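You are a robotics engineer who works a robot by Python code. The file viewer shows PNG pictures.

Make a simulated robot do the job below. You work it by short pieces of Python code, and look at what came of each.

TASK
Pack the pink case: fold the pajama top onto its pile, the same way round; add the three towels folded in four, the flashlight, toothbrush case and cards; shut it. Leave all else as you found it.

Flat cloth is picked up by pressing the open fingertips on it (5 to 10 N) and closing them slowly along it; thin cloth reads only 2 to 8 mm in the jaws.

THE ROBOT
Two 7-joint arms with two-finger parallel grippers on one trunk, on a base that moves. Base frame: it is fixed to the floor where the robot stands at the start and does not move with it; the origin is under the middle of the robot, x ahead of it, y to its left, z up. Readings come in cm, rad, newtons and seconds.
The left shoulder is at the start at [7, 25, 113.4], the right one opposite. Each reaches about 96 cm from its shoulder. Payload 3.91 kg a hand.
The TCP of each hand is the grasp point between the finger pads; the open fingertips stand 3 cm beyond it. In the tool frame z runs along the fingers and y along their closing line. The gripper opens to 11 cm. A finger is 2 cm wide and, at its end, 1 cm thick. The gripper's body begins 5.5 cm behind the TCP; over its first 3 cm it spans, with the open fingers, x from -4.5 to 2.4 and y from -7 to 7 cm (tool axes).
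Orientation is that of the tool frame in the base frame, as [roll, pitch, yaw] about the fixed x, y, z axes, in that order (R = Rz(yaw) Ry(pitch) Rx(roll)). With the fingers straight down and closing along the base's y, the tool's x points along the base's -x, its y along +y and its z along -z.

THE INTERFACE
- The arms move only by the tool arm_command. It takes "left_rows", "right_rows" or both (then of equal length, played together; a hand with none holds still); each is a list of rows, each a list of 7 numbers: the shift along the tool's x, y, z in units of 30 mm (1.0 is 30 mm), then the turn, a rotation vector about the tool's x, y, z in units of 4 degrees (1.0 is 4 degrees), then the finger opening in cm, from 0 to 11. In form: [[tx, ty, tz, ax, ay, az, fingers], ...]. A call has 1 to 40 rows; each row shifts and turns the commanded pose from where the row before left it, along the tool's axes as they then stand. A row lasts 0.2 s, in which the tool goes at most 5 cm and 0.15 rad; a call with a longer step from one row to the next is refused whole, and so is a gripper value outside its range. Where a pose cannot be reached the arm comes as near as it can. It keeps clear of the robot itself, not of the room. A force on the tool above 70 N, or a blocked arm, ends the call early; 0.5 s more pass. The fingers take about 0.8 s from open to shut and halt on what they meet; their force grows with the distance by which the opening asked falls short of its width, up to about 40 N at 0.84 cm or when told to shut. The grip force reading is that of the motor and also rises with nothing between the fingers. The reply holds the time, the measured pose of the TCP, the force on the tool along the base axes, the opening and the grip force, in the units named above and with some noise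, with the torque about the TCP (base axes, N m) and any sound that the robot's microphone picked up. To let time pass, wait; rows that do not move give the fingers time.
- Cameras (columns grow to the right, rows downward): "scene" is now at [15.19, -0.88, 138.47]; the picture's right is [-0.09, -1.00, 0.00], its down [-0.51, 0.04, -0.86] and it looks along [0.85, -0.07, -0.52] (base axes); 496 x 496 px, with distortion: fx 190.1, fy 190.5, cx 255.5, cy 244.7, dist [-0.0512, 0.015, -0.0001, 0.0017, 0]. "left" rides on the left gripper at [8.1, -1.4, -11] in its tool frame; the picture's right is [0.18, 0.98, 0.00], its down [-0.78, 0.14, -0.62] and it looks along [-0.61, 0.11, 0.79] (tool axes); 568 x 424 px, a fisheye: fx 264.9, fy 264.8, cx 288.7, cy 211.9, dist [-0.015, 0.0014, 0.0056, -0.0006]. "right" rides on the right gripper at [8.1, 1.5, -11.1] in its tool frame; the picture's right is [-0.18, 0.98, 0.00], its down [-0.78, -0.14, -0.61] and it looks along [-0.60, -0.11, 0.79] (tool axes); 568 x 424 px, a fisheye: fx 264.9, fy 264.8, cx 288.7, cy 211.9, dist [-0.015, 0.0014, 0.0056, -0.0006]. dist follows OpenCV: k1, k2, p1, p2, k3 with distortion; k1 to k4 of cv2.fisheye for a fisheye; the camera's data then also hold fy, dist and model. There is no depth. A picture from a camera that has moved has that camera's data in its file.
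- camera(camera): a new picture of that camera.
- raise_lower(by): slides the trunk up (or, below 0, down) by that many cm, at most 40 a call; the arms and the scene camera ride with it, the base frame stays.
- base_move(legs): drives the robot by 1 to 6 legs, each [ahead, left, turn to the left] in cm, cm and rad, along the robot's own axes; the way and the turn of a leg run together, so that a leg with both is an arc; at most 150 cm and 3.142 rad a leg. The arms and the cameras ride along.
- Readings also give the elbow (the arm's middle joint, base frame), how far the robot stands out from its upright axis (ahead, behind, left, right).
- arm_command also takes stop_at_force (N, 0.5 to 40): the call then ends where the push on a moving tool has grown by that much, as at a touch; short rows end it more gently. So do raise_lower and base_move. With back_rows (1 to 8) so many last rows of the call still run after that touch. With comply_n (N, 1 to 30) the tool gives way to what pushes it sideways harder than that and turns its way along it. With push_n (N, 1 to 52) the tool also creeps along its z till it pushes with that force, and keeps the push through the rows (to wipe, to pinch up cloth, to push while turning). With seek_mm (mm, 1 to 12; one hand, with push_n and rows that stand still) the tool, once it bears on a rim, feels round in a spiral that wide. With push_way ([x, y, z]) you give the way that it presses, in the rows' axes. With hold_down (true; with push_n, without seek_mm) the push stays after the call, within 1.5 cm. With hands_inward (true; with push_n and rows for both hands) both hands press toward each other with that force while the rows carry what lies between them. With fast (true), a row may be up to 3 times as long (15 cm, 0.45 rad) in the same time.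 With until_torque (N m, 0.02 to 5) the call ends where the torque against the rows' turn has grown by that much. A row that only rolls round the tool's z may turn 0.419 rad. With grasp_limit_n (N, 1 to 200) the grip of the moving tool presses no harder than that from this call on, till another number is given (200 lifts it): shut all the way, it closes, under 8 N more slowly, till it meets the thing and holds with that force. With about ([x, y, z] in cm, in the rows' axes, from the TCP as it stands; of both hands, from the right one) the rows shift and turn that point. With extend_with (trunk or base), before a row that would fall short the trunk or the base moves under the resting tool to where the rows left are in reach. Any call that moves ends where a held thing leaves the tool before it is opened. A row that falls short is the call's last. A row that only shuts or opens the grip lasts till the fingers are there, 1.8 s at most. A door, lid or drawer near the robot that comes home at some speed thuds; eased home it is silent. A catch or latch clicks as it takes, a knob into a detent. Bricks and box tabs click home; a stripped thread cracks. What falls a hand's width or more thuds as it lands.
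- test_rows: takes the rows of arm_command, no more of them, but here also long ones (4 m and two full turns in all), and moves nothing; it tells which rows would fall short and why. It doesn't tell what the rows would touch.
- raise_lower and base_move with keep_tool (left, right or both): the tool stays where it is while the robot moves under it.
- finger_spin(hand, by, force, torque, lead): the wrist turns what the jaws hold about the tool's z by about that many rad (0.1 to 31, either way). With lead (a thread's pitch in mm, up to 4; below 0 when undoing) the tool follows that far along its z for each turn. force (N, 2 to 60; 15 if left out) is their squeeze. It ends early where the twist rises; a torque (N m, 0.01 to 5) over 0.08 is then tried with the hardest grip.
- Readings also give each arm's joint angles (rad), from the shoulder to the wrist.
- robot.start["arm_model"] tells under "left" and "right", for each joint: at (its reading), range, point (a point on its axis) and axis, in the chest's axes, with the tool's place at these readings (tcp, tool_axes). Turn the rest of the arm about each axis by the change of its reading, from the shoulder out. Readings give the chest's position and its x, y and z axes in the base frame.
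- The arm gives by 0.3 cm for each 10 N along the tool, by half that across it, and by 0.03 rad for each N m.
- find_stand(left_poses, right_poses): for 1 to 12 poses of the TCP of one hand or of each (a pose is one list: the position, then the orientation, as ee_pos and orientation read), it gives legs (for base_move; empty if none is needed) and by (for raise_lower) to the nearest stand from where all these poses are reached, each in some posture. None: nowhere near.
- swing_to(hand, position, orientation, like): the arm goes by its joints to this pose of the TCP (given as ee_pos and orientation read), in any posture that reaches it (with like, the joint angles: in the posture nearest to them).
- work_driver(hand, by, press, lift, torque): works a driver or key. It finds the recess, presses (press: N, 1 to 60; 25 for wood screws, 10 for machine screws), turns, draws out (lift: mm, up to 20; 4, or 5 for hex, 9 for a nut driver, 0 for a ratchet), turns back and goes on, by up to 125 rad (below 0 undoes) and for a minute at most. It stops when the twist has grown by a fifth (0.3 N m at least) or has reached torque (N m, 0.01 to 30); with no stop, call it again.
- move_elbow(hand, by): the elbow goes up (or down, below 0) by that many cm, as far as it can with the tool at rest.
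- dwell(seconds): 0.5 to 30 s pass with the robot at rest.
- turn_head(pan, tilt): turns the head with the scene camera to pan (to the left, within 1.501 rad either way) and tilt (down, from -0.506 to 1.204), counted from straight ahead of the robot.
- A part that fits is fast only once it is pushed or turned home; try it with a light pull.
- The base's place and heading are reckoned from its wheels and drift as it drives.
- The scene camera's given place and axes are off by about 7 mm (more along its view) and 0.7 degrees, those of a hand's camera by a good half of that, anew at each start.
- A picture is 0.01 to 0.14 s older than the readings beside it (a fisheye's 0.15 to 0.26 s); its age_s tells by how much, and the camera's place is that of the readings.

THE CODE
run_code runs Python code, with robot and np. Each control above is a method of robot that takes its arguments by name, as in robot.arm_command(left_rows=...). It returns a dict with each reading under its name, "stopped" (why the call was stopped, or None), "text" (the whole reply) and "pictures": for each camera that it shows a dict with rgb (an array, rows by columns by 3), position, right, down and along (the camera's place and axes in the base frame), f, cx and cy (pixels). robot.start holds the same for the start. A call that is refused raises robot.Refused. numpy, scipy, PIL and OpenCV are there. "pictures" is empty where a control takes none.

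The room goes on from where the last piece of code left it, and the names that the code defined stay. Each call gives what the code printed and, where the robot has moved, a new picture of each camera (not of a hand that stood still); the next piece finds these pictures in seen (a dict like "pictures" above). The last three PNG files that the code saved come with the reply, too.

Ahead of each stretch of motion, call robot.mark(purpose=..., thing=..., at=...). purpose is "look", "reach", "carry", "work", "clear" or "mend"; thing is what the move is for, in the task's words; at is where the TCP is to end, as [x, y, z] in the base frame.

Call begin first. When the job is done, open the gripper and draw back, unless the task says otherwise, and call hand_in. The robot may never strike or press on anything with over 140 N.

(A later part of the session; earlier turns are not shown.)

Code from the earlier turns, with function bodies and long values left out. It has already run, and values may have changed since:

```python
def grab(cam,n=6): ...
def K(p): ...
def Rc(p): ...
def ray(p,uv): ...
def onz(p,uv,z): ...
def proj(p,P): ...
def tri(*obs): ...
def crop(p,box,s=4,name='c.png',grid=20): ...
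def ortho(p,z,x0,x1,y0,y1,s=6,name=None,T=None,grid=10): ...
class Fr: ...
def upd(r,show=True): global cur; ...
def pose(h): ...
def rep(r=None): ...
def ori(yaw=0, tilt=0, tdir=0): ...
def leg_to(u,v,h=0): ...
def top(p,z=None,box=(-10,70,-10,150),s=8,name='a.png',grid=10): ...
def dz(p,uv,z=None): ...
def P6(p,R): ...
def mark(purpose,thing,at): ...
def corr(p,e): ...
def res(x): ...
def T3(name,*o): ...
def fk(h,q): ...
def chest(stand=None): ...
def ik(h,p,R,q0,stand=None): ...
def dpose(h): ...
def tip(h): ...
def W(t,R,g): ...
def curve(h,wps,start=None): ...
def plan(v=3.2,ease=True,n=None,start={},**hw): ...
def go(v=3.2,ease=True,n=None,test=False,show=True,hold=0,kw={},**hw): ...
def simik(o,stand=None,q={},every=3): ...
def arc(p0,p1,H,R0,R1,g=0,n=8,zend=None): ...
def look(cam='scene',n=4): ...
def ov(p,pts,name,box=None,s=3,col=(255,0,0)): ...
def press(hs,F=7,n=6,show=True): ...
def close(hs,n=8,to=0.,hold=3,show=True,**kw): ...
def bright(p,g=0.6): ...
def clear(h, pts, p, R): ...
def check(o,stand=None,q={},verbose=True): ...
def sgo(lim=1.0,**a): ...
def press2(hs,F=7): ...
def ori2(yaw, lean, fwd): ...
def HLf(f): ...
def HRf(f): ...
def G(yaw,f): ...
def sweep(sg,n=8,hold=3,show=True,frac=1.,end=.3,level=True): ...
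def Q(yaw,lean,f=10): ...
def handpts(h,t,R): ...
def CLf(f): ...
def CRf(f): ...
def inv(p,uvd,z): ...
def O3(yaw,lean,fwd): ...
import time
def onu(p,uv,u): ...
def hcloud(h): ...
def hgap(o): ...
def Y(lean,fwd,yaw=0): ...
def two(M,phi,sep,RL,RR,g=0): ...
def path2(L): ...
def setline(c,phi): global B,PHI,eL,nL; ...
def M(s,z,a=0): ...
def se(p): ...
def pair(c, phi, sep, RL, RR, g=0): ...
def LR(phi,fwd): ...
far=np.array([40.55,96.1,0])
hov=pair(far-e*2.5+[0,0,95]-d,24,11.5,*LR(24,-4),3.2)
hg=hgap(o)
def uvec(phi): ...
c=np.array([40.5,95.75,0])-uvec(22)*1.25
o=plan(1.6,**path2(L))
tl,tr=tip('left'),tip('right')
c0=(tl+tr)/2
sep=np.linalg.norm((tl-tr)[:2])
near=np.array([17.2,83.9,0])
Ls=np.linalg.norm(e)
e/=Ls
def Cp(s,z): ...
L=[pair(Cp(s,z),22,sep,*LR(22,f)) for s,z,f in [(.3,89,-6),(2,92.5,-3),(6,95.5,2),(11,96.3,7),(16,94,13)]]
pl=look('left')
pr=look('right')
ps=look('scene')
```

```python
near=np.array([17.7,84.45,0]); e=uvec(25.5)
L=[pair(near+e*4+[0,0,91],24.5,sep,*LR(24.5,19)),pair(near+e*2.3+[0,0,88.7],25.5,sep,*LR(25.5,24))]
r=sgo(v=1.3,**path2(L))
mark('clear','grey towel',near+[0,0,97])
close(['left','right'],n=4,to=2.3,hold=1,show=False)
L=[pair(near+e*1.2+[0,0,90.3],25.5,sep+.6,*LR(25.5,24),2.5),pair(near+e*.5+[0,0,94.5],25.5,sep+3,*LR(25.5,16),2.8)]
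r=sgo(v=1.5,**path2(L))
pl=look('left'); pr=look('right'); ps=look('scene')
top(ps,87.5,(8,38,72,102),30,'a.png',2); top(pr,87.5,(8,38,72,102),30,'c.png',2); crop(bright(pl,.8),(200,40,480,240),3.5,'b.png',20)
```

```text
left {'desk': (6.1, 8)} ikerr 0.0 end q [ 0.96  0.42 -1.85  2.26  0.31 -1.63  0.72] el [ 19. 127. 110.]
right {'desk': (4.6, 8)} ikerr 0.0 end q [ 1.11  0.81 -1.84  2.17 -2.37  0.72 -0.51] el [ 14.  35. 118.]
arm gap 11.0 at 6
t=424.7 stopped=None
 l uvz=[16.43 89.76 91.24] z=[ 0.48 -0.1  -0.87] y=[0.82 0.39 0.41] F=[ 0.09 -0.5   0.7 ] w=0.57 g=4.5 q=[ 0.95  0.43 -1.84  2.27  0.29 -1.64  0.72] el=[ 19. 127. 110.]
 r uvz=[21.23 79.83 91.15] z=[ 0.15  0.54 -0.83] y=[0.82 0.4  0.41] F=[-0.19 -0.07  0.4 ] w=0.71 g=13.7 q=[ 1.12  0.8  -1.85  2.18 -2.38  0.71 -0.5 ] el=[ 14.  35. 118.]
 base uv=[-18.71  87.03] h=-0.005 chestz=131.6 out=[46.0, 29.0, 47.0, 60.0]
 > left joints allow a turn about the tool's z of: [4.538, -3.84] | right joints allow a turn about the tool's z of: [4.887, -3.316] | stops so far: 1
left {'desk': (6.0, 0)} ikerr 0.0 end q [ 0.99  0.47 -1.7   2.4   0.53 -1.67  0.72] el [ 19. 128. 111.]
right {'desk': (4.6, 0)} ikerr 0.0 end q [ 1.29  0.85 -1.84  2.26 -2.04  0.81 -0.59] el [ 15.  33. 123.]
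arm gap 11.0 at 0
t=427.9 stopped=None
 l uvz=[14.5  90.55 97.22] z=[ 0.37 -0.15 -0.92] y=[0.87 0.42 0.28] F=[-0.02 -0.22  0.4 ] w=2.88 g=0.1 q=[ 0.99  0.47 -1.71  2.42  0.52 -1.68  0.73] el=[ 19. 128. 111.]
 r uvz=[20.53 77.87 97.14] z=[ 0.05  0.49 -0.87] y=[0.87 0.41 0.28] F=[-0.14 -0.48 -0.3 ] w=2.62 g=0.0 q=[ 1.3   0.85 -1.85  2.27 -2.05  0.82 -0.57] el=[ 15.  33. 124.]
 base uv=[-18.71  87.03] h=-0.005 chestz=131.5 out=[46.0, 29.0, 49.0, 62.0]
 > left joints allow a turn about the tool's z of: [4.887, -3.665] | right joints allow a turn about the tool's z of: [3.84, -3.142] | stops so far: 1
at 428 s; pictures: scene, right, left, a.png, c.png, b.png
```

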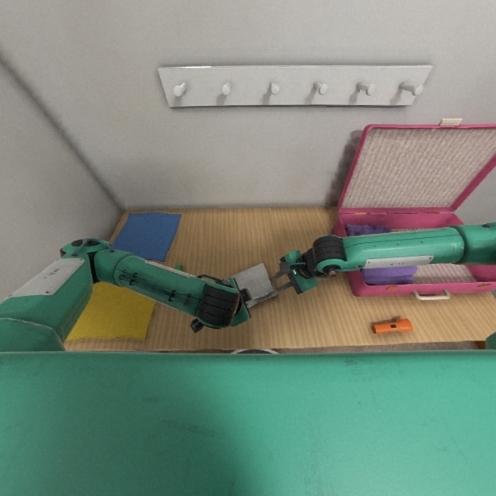

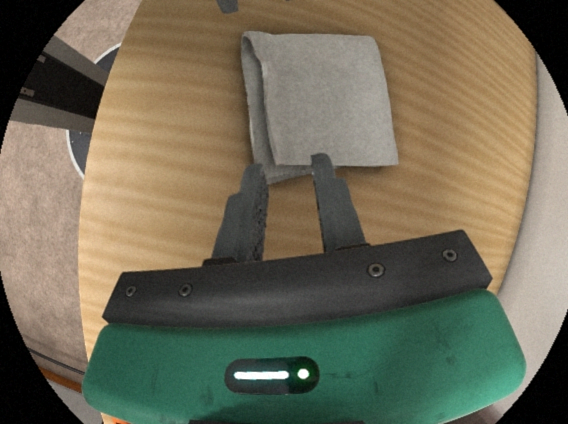

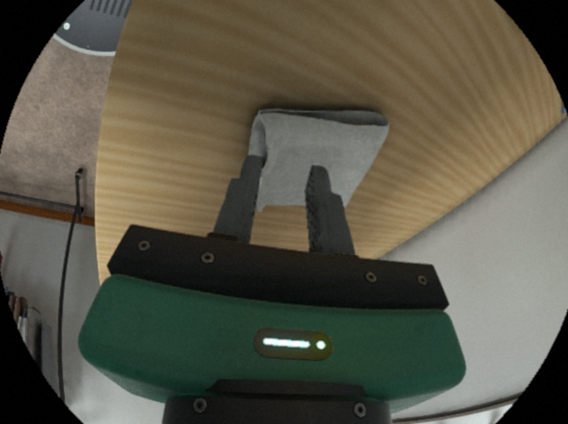

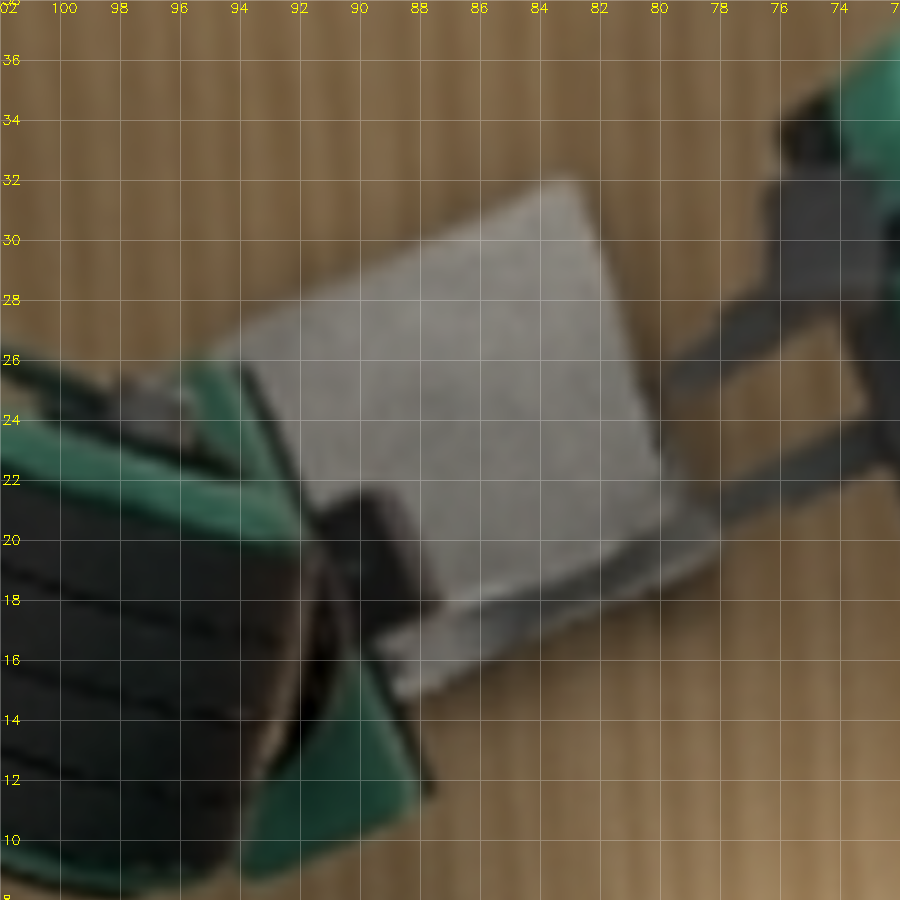

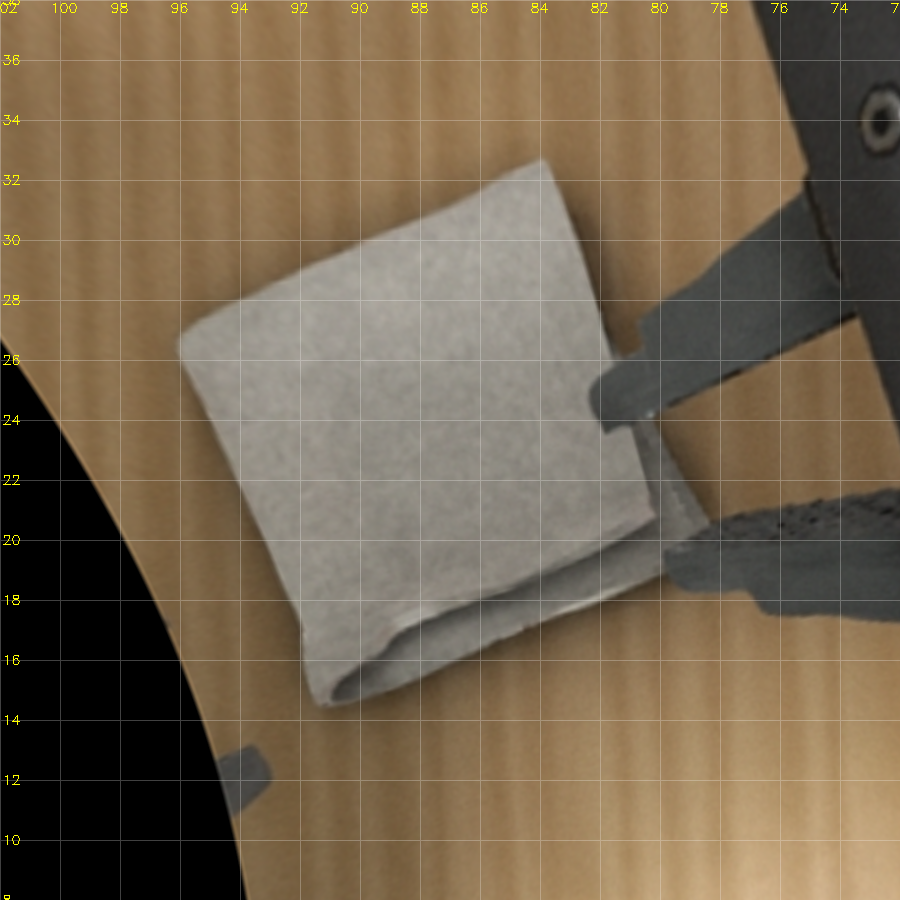

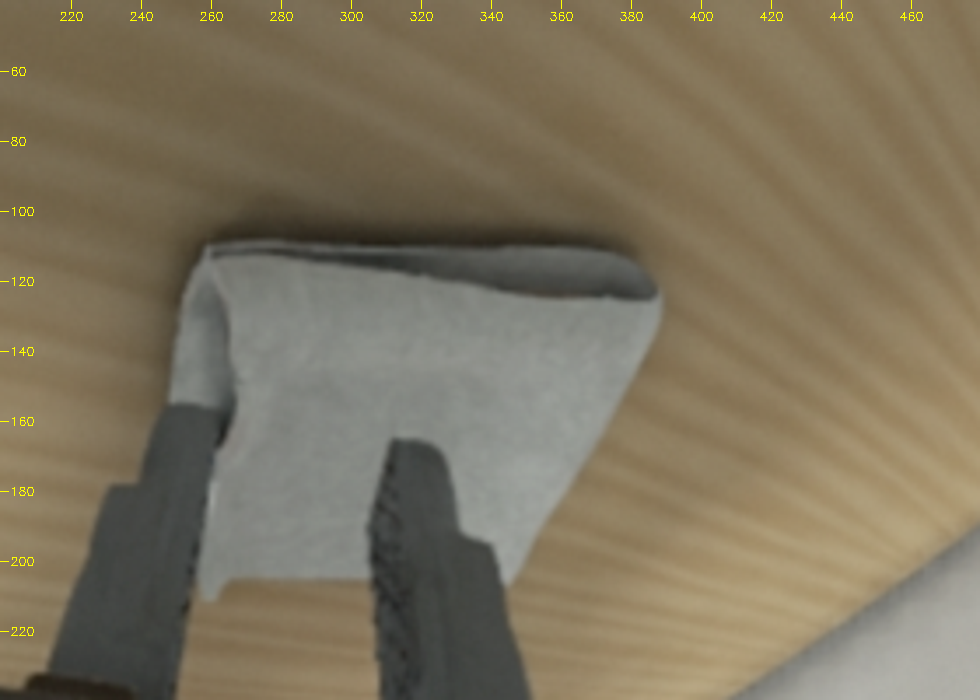

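```python
PK=O3(25,0,-10)
wl=[W((22,100,99),O3(40,-12,12),3.0),W((38,111,99),O3(65,-6,8),3.2),W((50,118,97),Y(3,12),3.2)]
wr=[W((22.5,81.5,95),O3(25,18,10),3.2),W((26,86.5,95),O3(25,8,0),3.6),W((28.2,89.1,92.5),PK,3.8)]
o=go(test=True,left=wl,right=wr); check(o); hg=hgap(o)
if hg>3:
    mark('reach','grey towel',(28.3,89.2,90))
    sgo(left=wl,right=wr)
    pl=look('left'); pr=look('right')
    top(pr,87.5,(12,42,74,104),30,'a.png',2); top(pl,86.6,(25,66,105,151),20,'b.png',5)
```

```text
17 rows; every row is in reach
left {'lwall': (2.7, 9)} ikerr 0.0 end q [ 1.15  0.79 -1.28  1.52  1.11 -1.42  0.7 ] el [ 16. 139. 120.]
right {} ikerr 0.0 end q [ 1.42  0.21 -1.85  1.67 -1.6   1.37 -0.54] el [ 27.  56. 125.]
arm gap 14.0 at 0
hand gap min 4.5 at 7; end 13.5
left {'lwall': (2.7, 9)} ikerr 0.0 end q [ 1.15  0.79 -1.28  1.52  1.11 -1.42  0.7 ] el [ 16. 139. 120.]
right {} ikerr 0.0 end q [ 1.42  0.21 -1.85  1.67 -1.6   1.37 -0.54] el [ 27.  56. 125.]
arm gap 14.0 at 0
t=432.4 stopped=None
 l uvz=[ 49.44 117.87  99.85] z=[ 0.2   0.05 -0.98] y=[-0.    1.    0.05] F=[ 0.13 -0.06  0.3 ] w=3.17 g=0.1 q=[ 1.15  0.8  -1.28  1.54  1.11 -1.42  0.71] el=[ 16. 139. 120.]
 r uvz=[28.68 89.32 95.45] z=[-0.16 -0.07 -0.99] y=[ 0.89  0.42 -0.17] F=[-0.37 -0.14 -0.3 ] w=3.84 g=0.2 q=[ 1.42  0.22 -1.85  1.69 -1.6   1.36 -0.52] el=[ 27.  55. 125.]
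 base uv=[-18.71  87.03] h=-0.005 chestz=131.6 out=[71.0, 29.0, 61.0, 38.0]
 > left joints allow a turn about the tool's z of: [3.665, -3.316] | right joints allow a turn about the tool's z of: [3.491, -2.443] | stops so far: 1
at 432 s; pictures: scene, right, left, a.png, b.png
```

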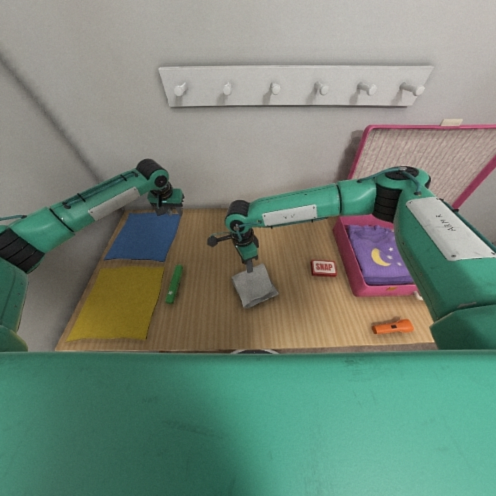

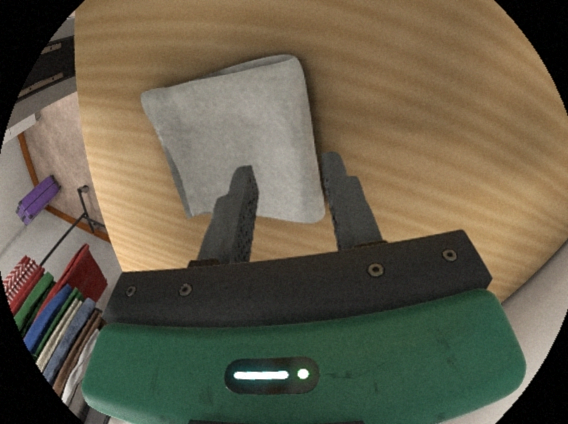

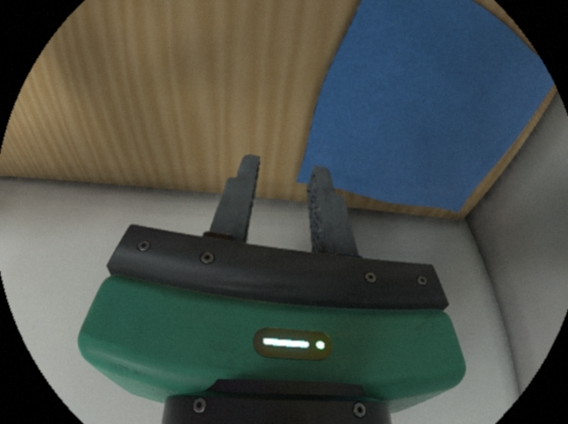

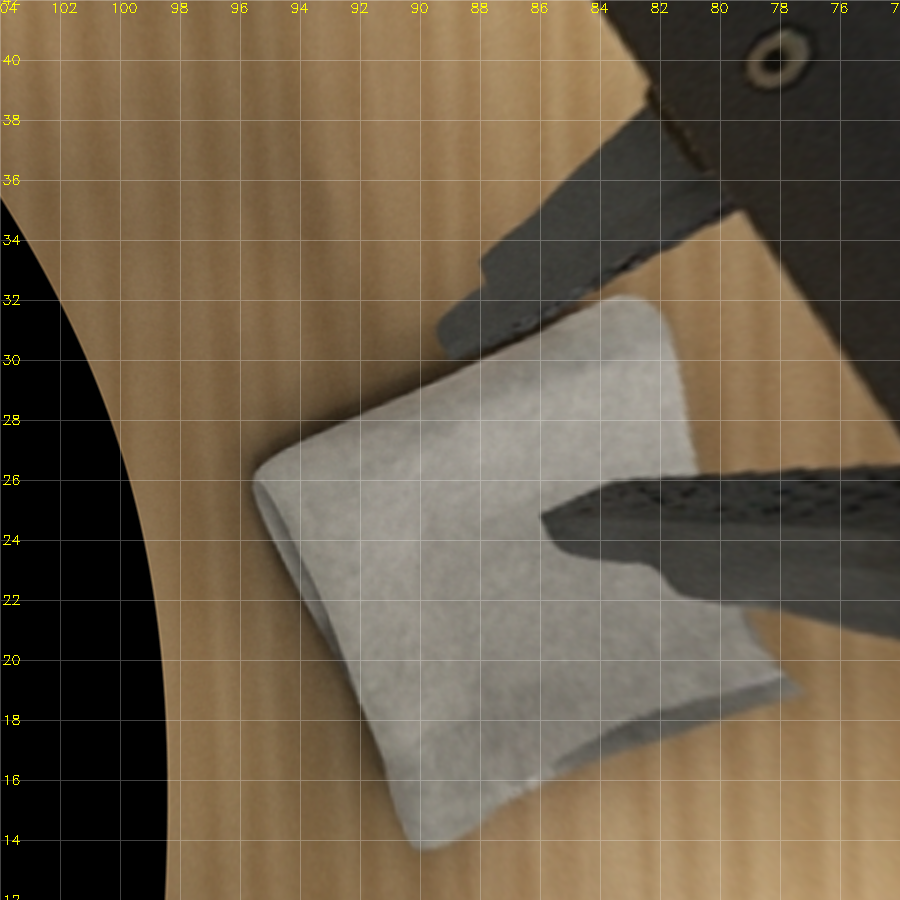

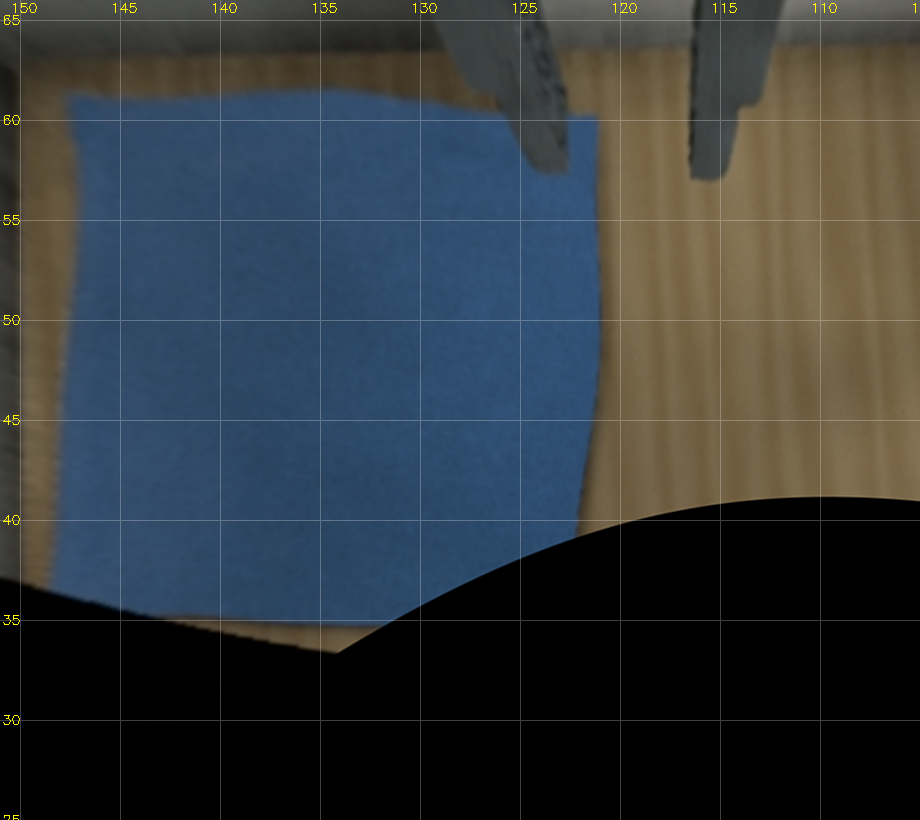

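```python
r=sgo(v=1.5,show=False,right=[W((28.0,88.85,89.5),PK,3.8),W((28.0,88.85,87.5),PK,3.8)])
press2(['right'],6)
sweep({'right':-1},n=8,hold=3,end=.6)
t=tip('right'); print(t)
mark('carry','grey towel',(26,80,108))
r=sgo(v=2,right=[W(t+[-.3,-.1,2.5],PK,0),W(t+[-2.5,-1.2,8],O3(22,0,-5),0),W((24,84,101),O3(15,0,0),0),W((26,74,104),O3(5,0,0),0)])
pr=look('right'); ps=look('scene')
crop(bright(ps,.8),(230,190,350,310),7,'a.png'); crop(bright(pr,.8),(180,20,400,240),4,'b.png',20)
```

```text
right {} ikerr 0.0 end q [ 1.35  0.2  -1.9   1.62 -1.66  1.31 -0.55] el [ 27.  56. 122.]
arm gap 30.0 at 0
pressed [('right', array([28.07, 88.89, 86.88]), 6.3)]
t=438.1 stopped=None
 l uvz=[ 49.41 117.87  99.84] z=[ 0.2   0.05 -0.98] y=[-0.    1.    0.05] F=[ 0.13 -0.06  0.3 ] w=3.17 g=0.0 q=[ 1.15  0.8  -1.28  1.54  1.11 -1.42  0.71] el=[ 16. 139. 120.]
 r uvz=[27.13 88.56 90.15] z=[-0.15 -0.08 -0.98] y=[ 0.89  0.41 -0.17] F=[ 1.58  1.46 12.4 ] w=0.83 g=38.2 q=[ 1.35  0.21 -1.91  1.67 -1.69  1.31 -0.51] el=[ 27.  55. 122.]
 base uv=[-18.71  87.03] h=-0.005 chestz=131.6 out=[71.0, 29.0, 61.0, 38.0]
 > right joints allow a turn about the tool's z of: [3.491, -2.443] | stops so far: 1
[26.67 88.31 87.2 ]
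right {'desk': (7.9, 0)} ikerr 0.0 end q [ 1.61  0.7  -1.79  2.17 -1.65  1.39 -0.19] el [ 20.  38. 133.]
arm gap 31.9 at 1
t=441.5 stopped=None
 l uvz=[ 49.41 117.78  99.83] z=[ 0.2   0.05 -0.98] y=[-0.    1.    0.05] F=[ 0.26 -0.12  0.3 ] w=3.17 g=0.0 q=[ 1.15  0.8  -1.28  1.54  1.11 -1.42  0.71] el=[ 16. 139. 120.]
 r uvz=[ 25.97  73.73 106.4 ] z=[-0.01 -0.   -1.  ] y=[ 1.    0.09 -0.01] F=[-0.37 -0.14 -0.7 ] w=0.81 g=37.2 q=[ 1.6   0.7  -1.79  2.18 -1.66  1.4  -0.18] el=[ 20.  38. 132.]
 base uv=[-18.71  87.03] h=-0.005 chestz=131.7 out=[71.0, 29.0, 60.0, 57.0]
 > right joints allow a turn about the tool's z of: [3.142, -2.793] | stops so far: 1
at 442 s; pictures: scene, right, a.png, b.png
```

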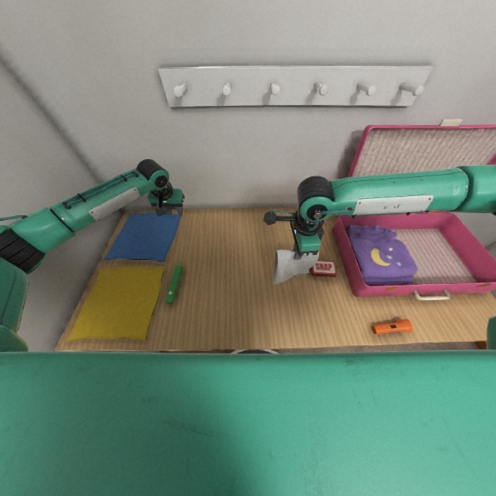

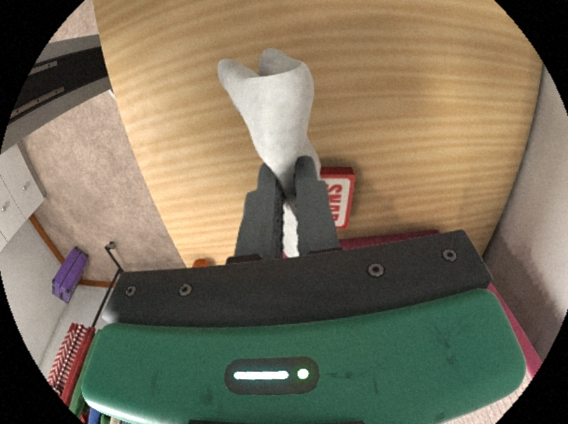

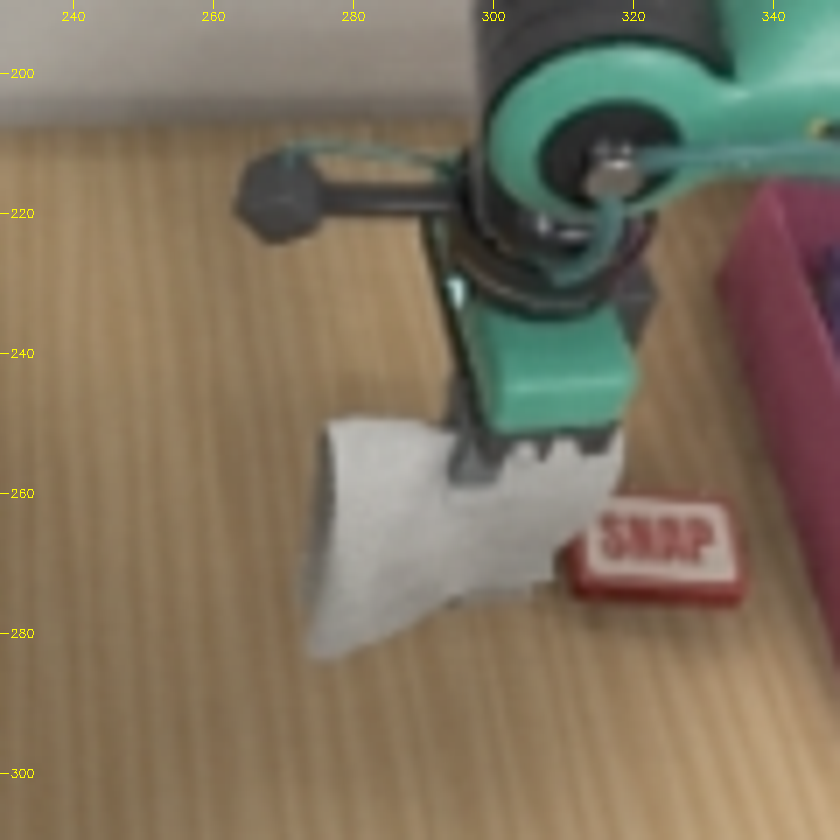

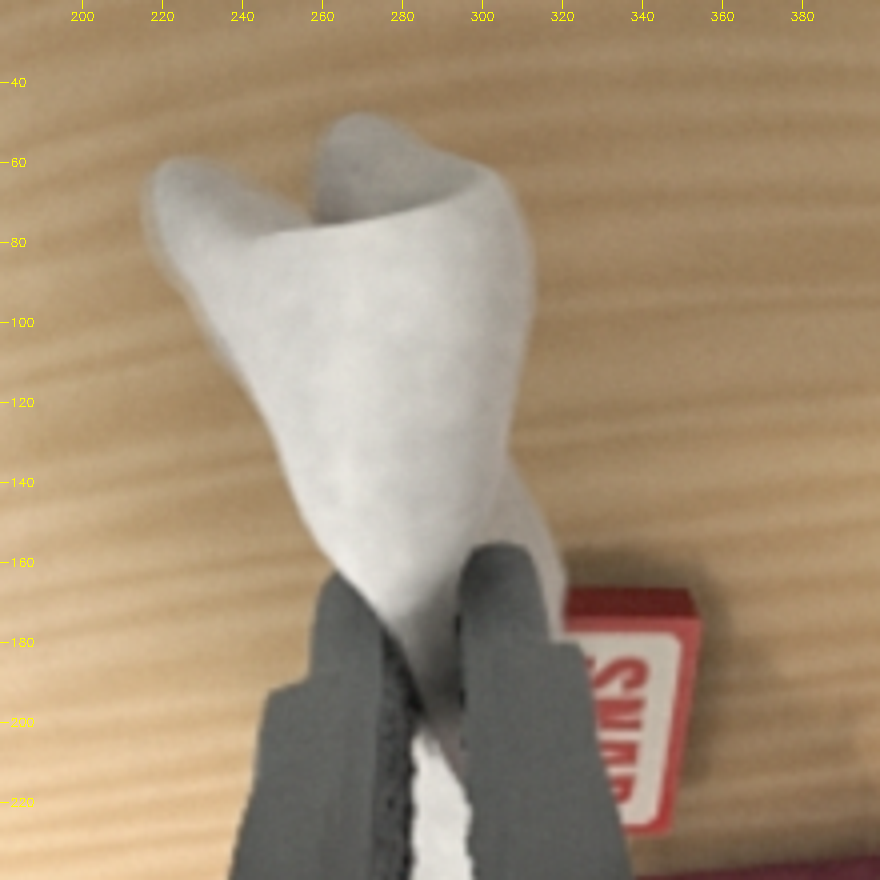

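```python
wr=[W((27,60,109),O3(2,0,0),0),W((27,40,110),O3(0,-3,0),0),W((27,20.5,109),O3(0,-4,0),0)]
o=go(test=True,right=wr); check(o)
mark('carry','grey towel',(27,20.5,112))
r=sgo(v=3.4,right=wr)
time.sleep(1)
pr=look('right'); ps=look('scene')
top(ps,96,(10,60,-10,60),14,'a.png',5); top(pr,87,(10,60,-10,60),14,'b.png',5); top(pr,96,(10,60,-10,60),14,'c.png',5)
```

```text
19 rows; every row is in reach
right {} ikerr 0.0 end q [ 1.75  1.59 -1.77  1.64 -1.64  1.56 -1.52] el [-10.  22. 132.]
arm gap 47.2 at 0
right {} ikerr 0.0 end q [ 1.75  1.59 -1.77  1.64 -1.64  1.56 -1.52] el [-10.  22. 132.]
arm gap 47.2 at 0
t=447.1 stopped=None
 l uvz=[ 49.4  117.65  99.89] z=[ 0.2   0.05 -0.98] y=[-0.    1.    0.05] F=[ 0.13 -0.06  0.3 ] w=3.17 g=0.0 q=[ 1.15  0.8  -1.28  1.54  1.11 -1.42  0.71] el=[ 16. 139. 120.]
 r uvz=[ 27.09  20.77 111.72] z=[ 0.   -0.07 -1.  ] y=[ 1.    0.01 -0.  ] F=[-0.12 -0.26 -1.  ] w=0.81 g=37.6 q=[ 1.65  1.59 -1.66  1.65 -1.64  1.56 -1.52] el=[-10.  22. 131.]
 base uv=[-18.71  87.03] h=-0.005 chestz=131.4 out=[71.0, 29.0, 60.0, 71.0]
 > right joints allow a turn about the tool's z of: [4.538, -1.396] | stops so far: 1
at 448 s; pictures: scene, right, a.png, b.png, c.png
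```

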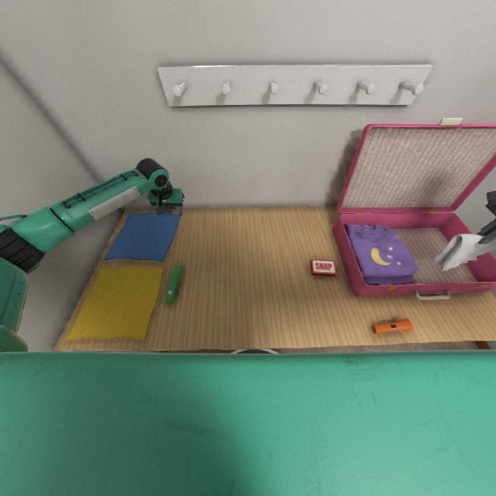

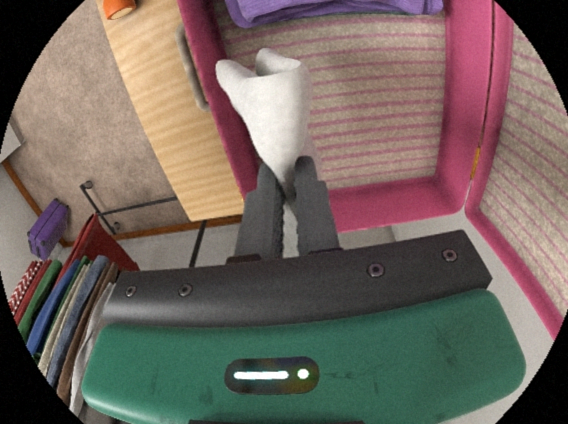

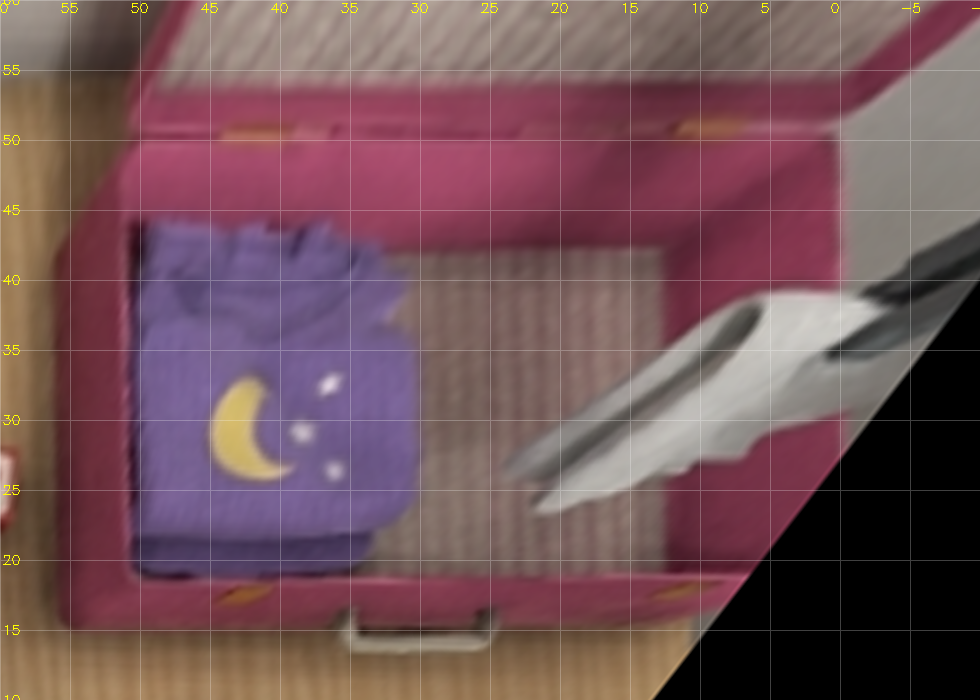

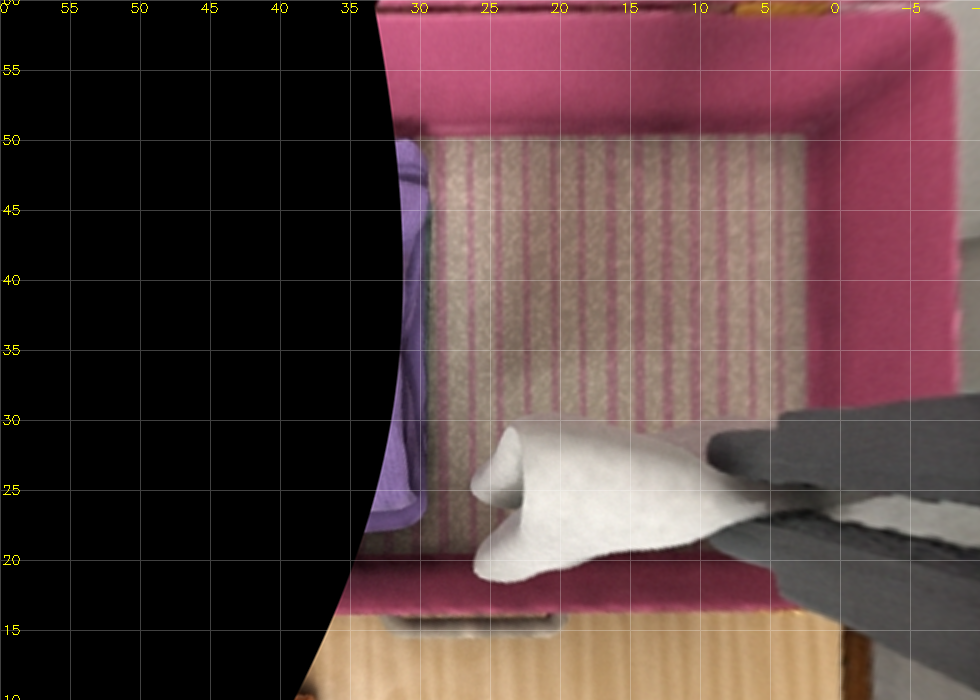

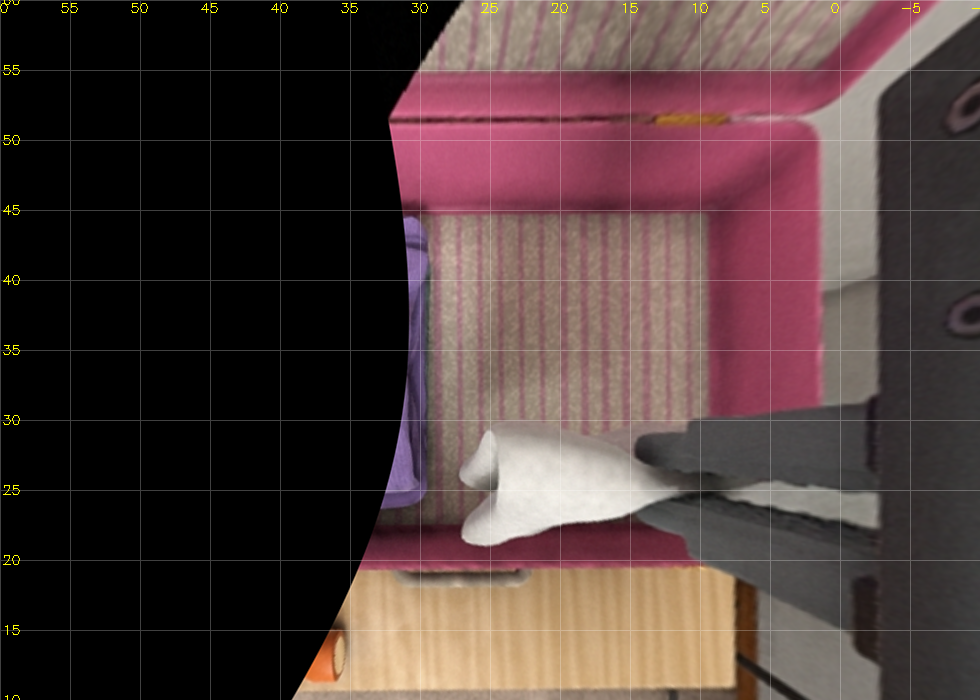

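```python
vv=21.6
wr=[W((26.5,vv-.3,104),O3(0,-3,0),0),W((25.4,vv,99),O3(0,-2,-3),0),W((26.3,vv,96.3),O3(0,-2,-8),0),W((29.3,vv,92.3),O3(0,-2,-16),0),W((32.2,vv,89.2),O3(0,-2,-24),0)]
mark('carry','grey towel',(33.4,vv,92))
r=sgo(lim=-3.5,v=1.6,right=wr)
pr=look('right'); ps=look('scene')
crop(bright(ps,.8),(380,190,496,310),7,'a.png'); crop(bright(pr,.8),(60,0,420,260),2.7,'b.png',20)
```

```text
right {'desk': (7.5, 17), 'rim': (-2.2, 17), 'lid': (5.0, 17)} ikerr 0.0 end q [ 1.34  1.07 -1.88  1.   -1.45  1.5  -1.66] el [  9.  28. 126.]
arm gap 50.0 at 10
t=451.8 stopped=None
 l uvz=[ 49.36 117.67  99.92] z=[ 0.2   0.05 -0.98] y=[-0.    1.    0.05] F=[-0.06 -0.13  0.4 ] w=3.17 g=0.1 q=[ 1.15  0.8  -1.28  1.54  1.11 -1.43  0.71] el=[ 16. 139. 120.]
 r uvz=[33.49 21.74 92.02] z=[-0.4  -0.03 -0.92] y=[ 0.92 -0.   -0.4 ] F=[-0.43 -0.27 -0.2 ] w=0.78 g=37.2 q=[ 1.36  1.09 -1.88  1.03 -1.45  1.49 -1.65] el=[  8.  27. 126.]
 base uv=[-18.71  87.03] h=-0.005 chestz=131.3 out=[71.0, 29.0, 60.0, 70.0]
 > right joints allow a turn about the tool's z of: [4.712, -1.222] | stops so far: 1
at 452 s; pictures: scene, right, a.png, b.png
```

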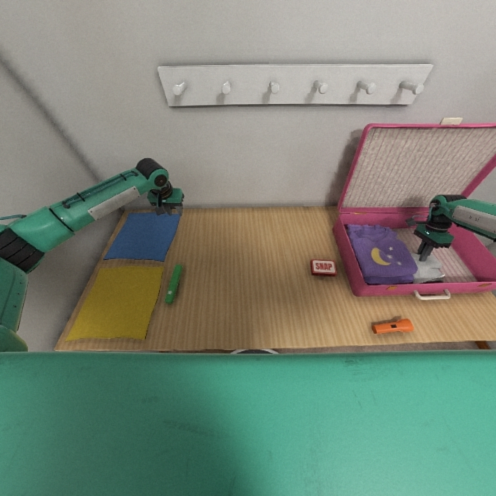

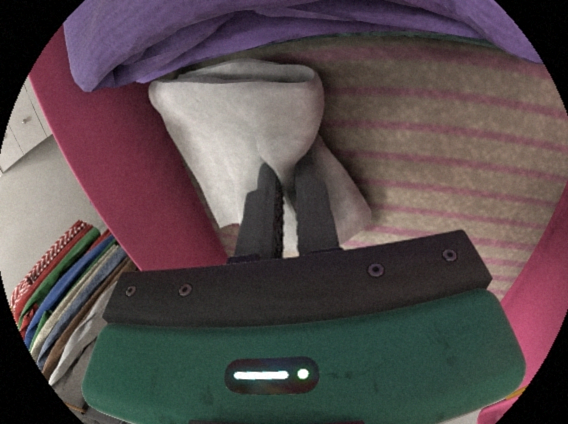

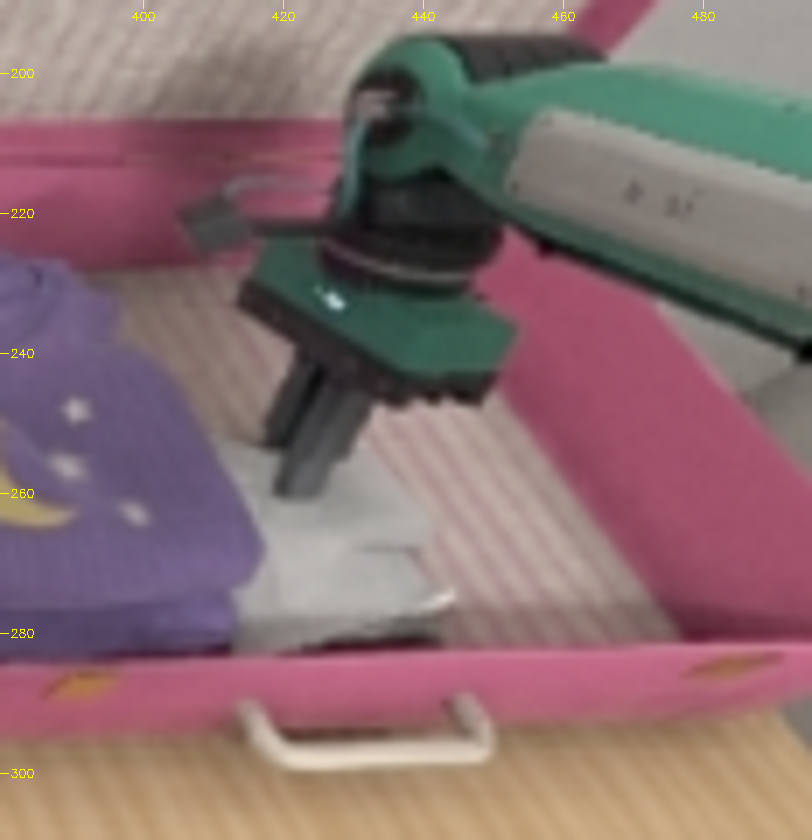

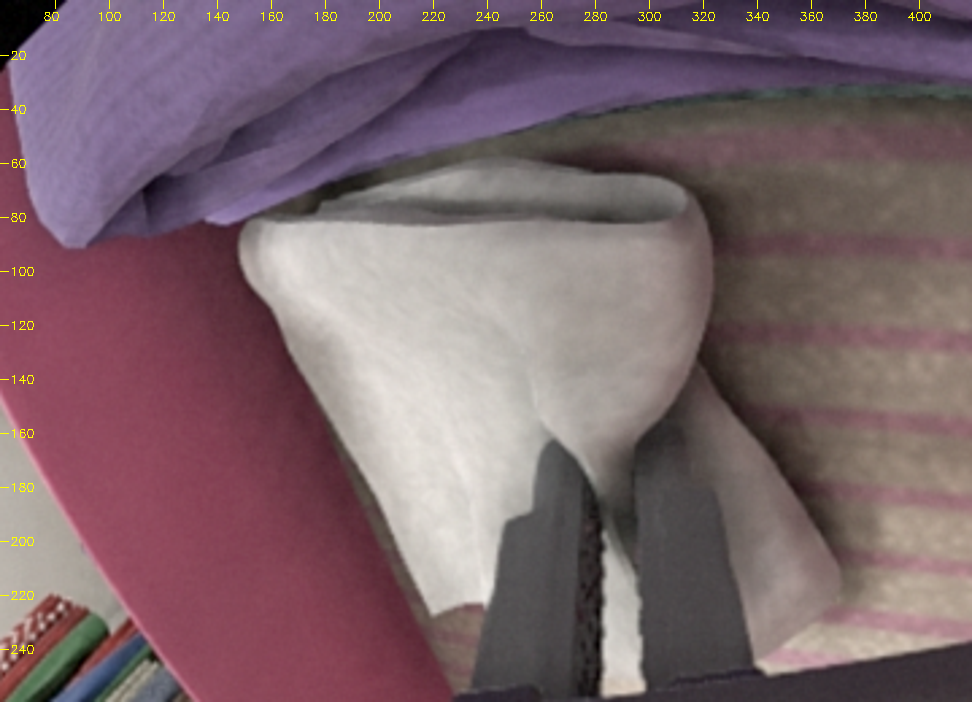

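```python
pr=look('right',10); ps=look('scene',10)
for z in(87.2,89,91): print(z,dz(pr,(370,220),z),dz(pr,(320,135),z),dz(pr,(340,241),z),dz(pr,(220,227),z),dz(pr,(150,90),z),dz(pr,(314,72),z))
ov(bright(ps,.8),[tip('right'),dz(pr,(370,220),87.2),dz(pr,(370,220),89),dz(pr,(370,220),91),dz(pr,(220,227),87.2),dz(pr,(220,227),89)],'a.png',(400,230,470,295),14)
crop(pr,(200,100,400,260),5,'b.png',20)
```

```text
87.2 [36.96 17.2  87.2 ] [33.97 23.61 87.2 ] [34.57 14.51 87.2 ] [22.02 13.56 87.2 ] [20.35 28.54 87.2 ] [34.2  27.52 87.2 ]
89 [37.24 18.88 89.  ] [34.64 24.45 89.  ] [35.16 16.53 89.  ] [24.23 15.71 89.  ] [22.78 28.75 89.  ] [34.84 27.86 89.  ]
91 [37.55 20.73 91.  ] [35.38 25.39 91.  ] [35.82 18.77 91.  ] [26.7  18.09 91.  ] [25.48 28.97 91.  ] [35.55 28.23 91.  ]
at 452 s; pictures: a.png, b.png
```

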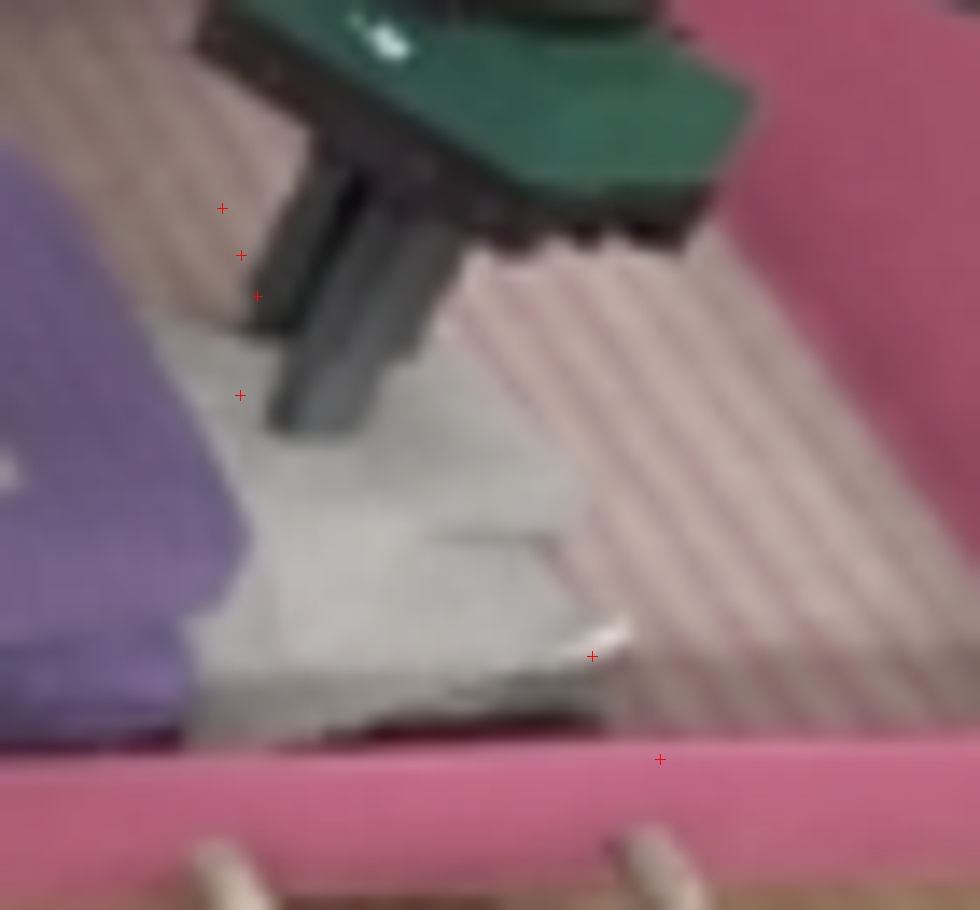

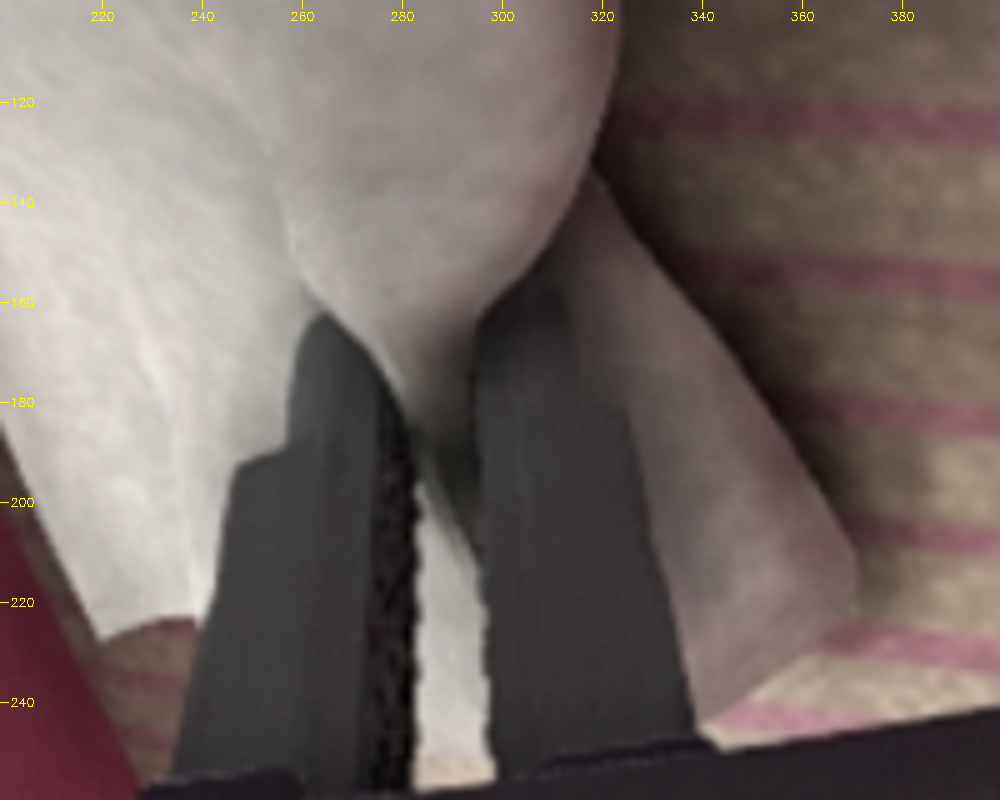

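```python
wr=[W((35.5,vv,90.2),O3(0,-2,-18),0),W((40,vv,90.6),O3(0,-2,-7),0),W((45.3,vv,89.6),O3(0,-2,3),0)]
mark('carry','grey towel',(45,vv,92.6))
r=sgo(lim=-4,v=1.4,right=wr,kw=dict(stop_at_force=6))
pr=look('right'); ps=look('scene')
crop(bright(ps,.8),(380,190,496,310),7,'a.png'); crop(bright(pr,.8),(60,0,420,260),2.7,'b.png',20)
```

```text
right {'desk': (7.7, 0), 'rim': (-2.0, 0), 'lid': (-2.7, 13)} ikerr 0.0 end q [ 1.33  1.02 -1.77  0.9  -1.44  1.12 -1.69] el [ 10.  29. 126.]
arm gap 50.0 at 6
t=457.2 stopped=None
 l uvz=[ 49.4  117.67  99.88] z=[ 0.2   0.05 -0.98] y=[-0.    1.    0.05] F=[ 0.13 -0.06  0.2 ] w=3.17 g=0.0 q=[ 1.15  0.8  -1.28  1.54  1.11 -1.43  0.71] el=[ 16. 139. 120.]
 r uvz=[45.18 21.72 92.46] z=[ 0.05 -0.04 -1.  ] y=[1.   0.   0.05] F=[-0.5  -0.09 -0.3 ] w=0.78 g=36.6 q=[ 1.32  1.03 -1.75  0.92 -1.46  1.13 -1.68] el=[ 10.  29. 125.]
 base uv=[-18.71  87.03] h=-0.005 chestz=131.3 out=[71.0, 29.0, 60.0, 70.0]
 > right joints allow a turn about the tool's z of: [4.712, -1.222] | stops so far: 1
at 457 s; pictures: scene, right, a.png, b.png
```

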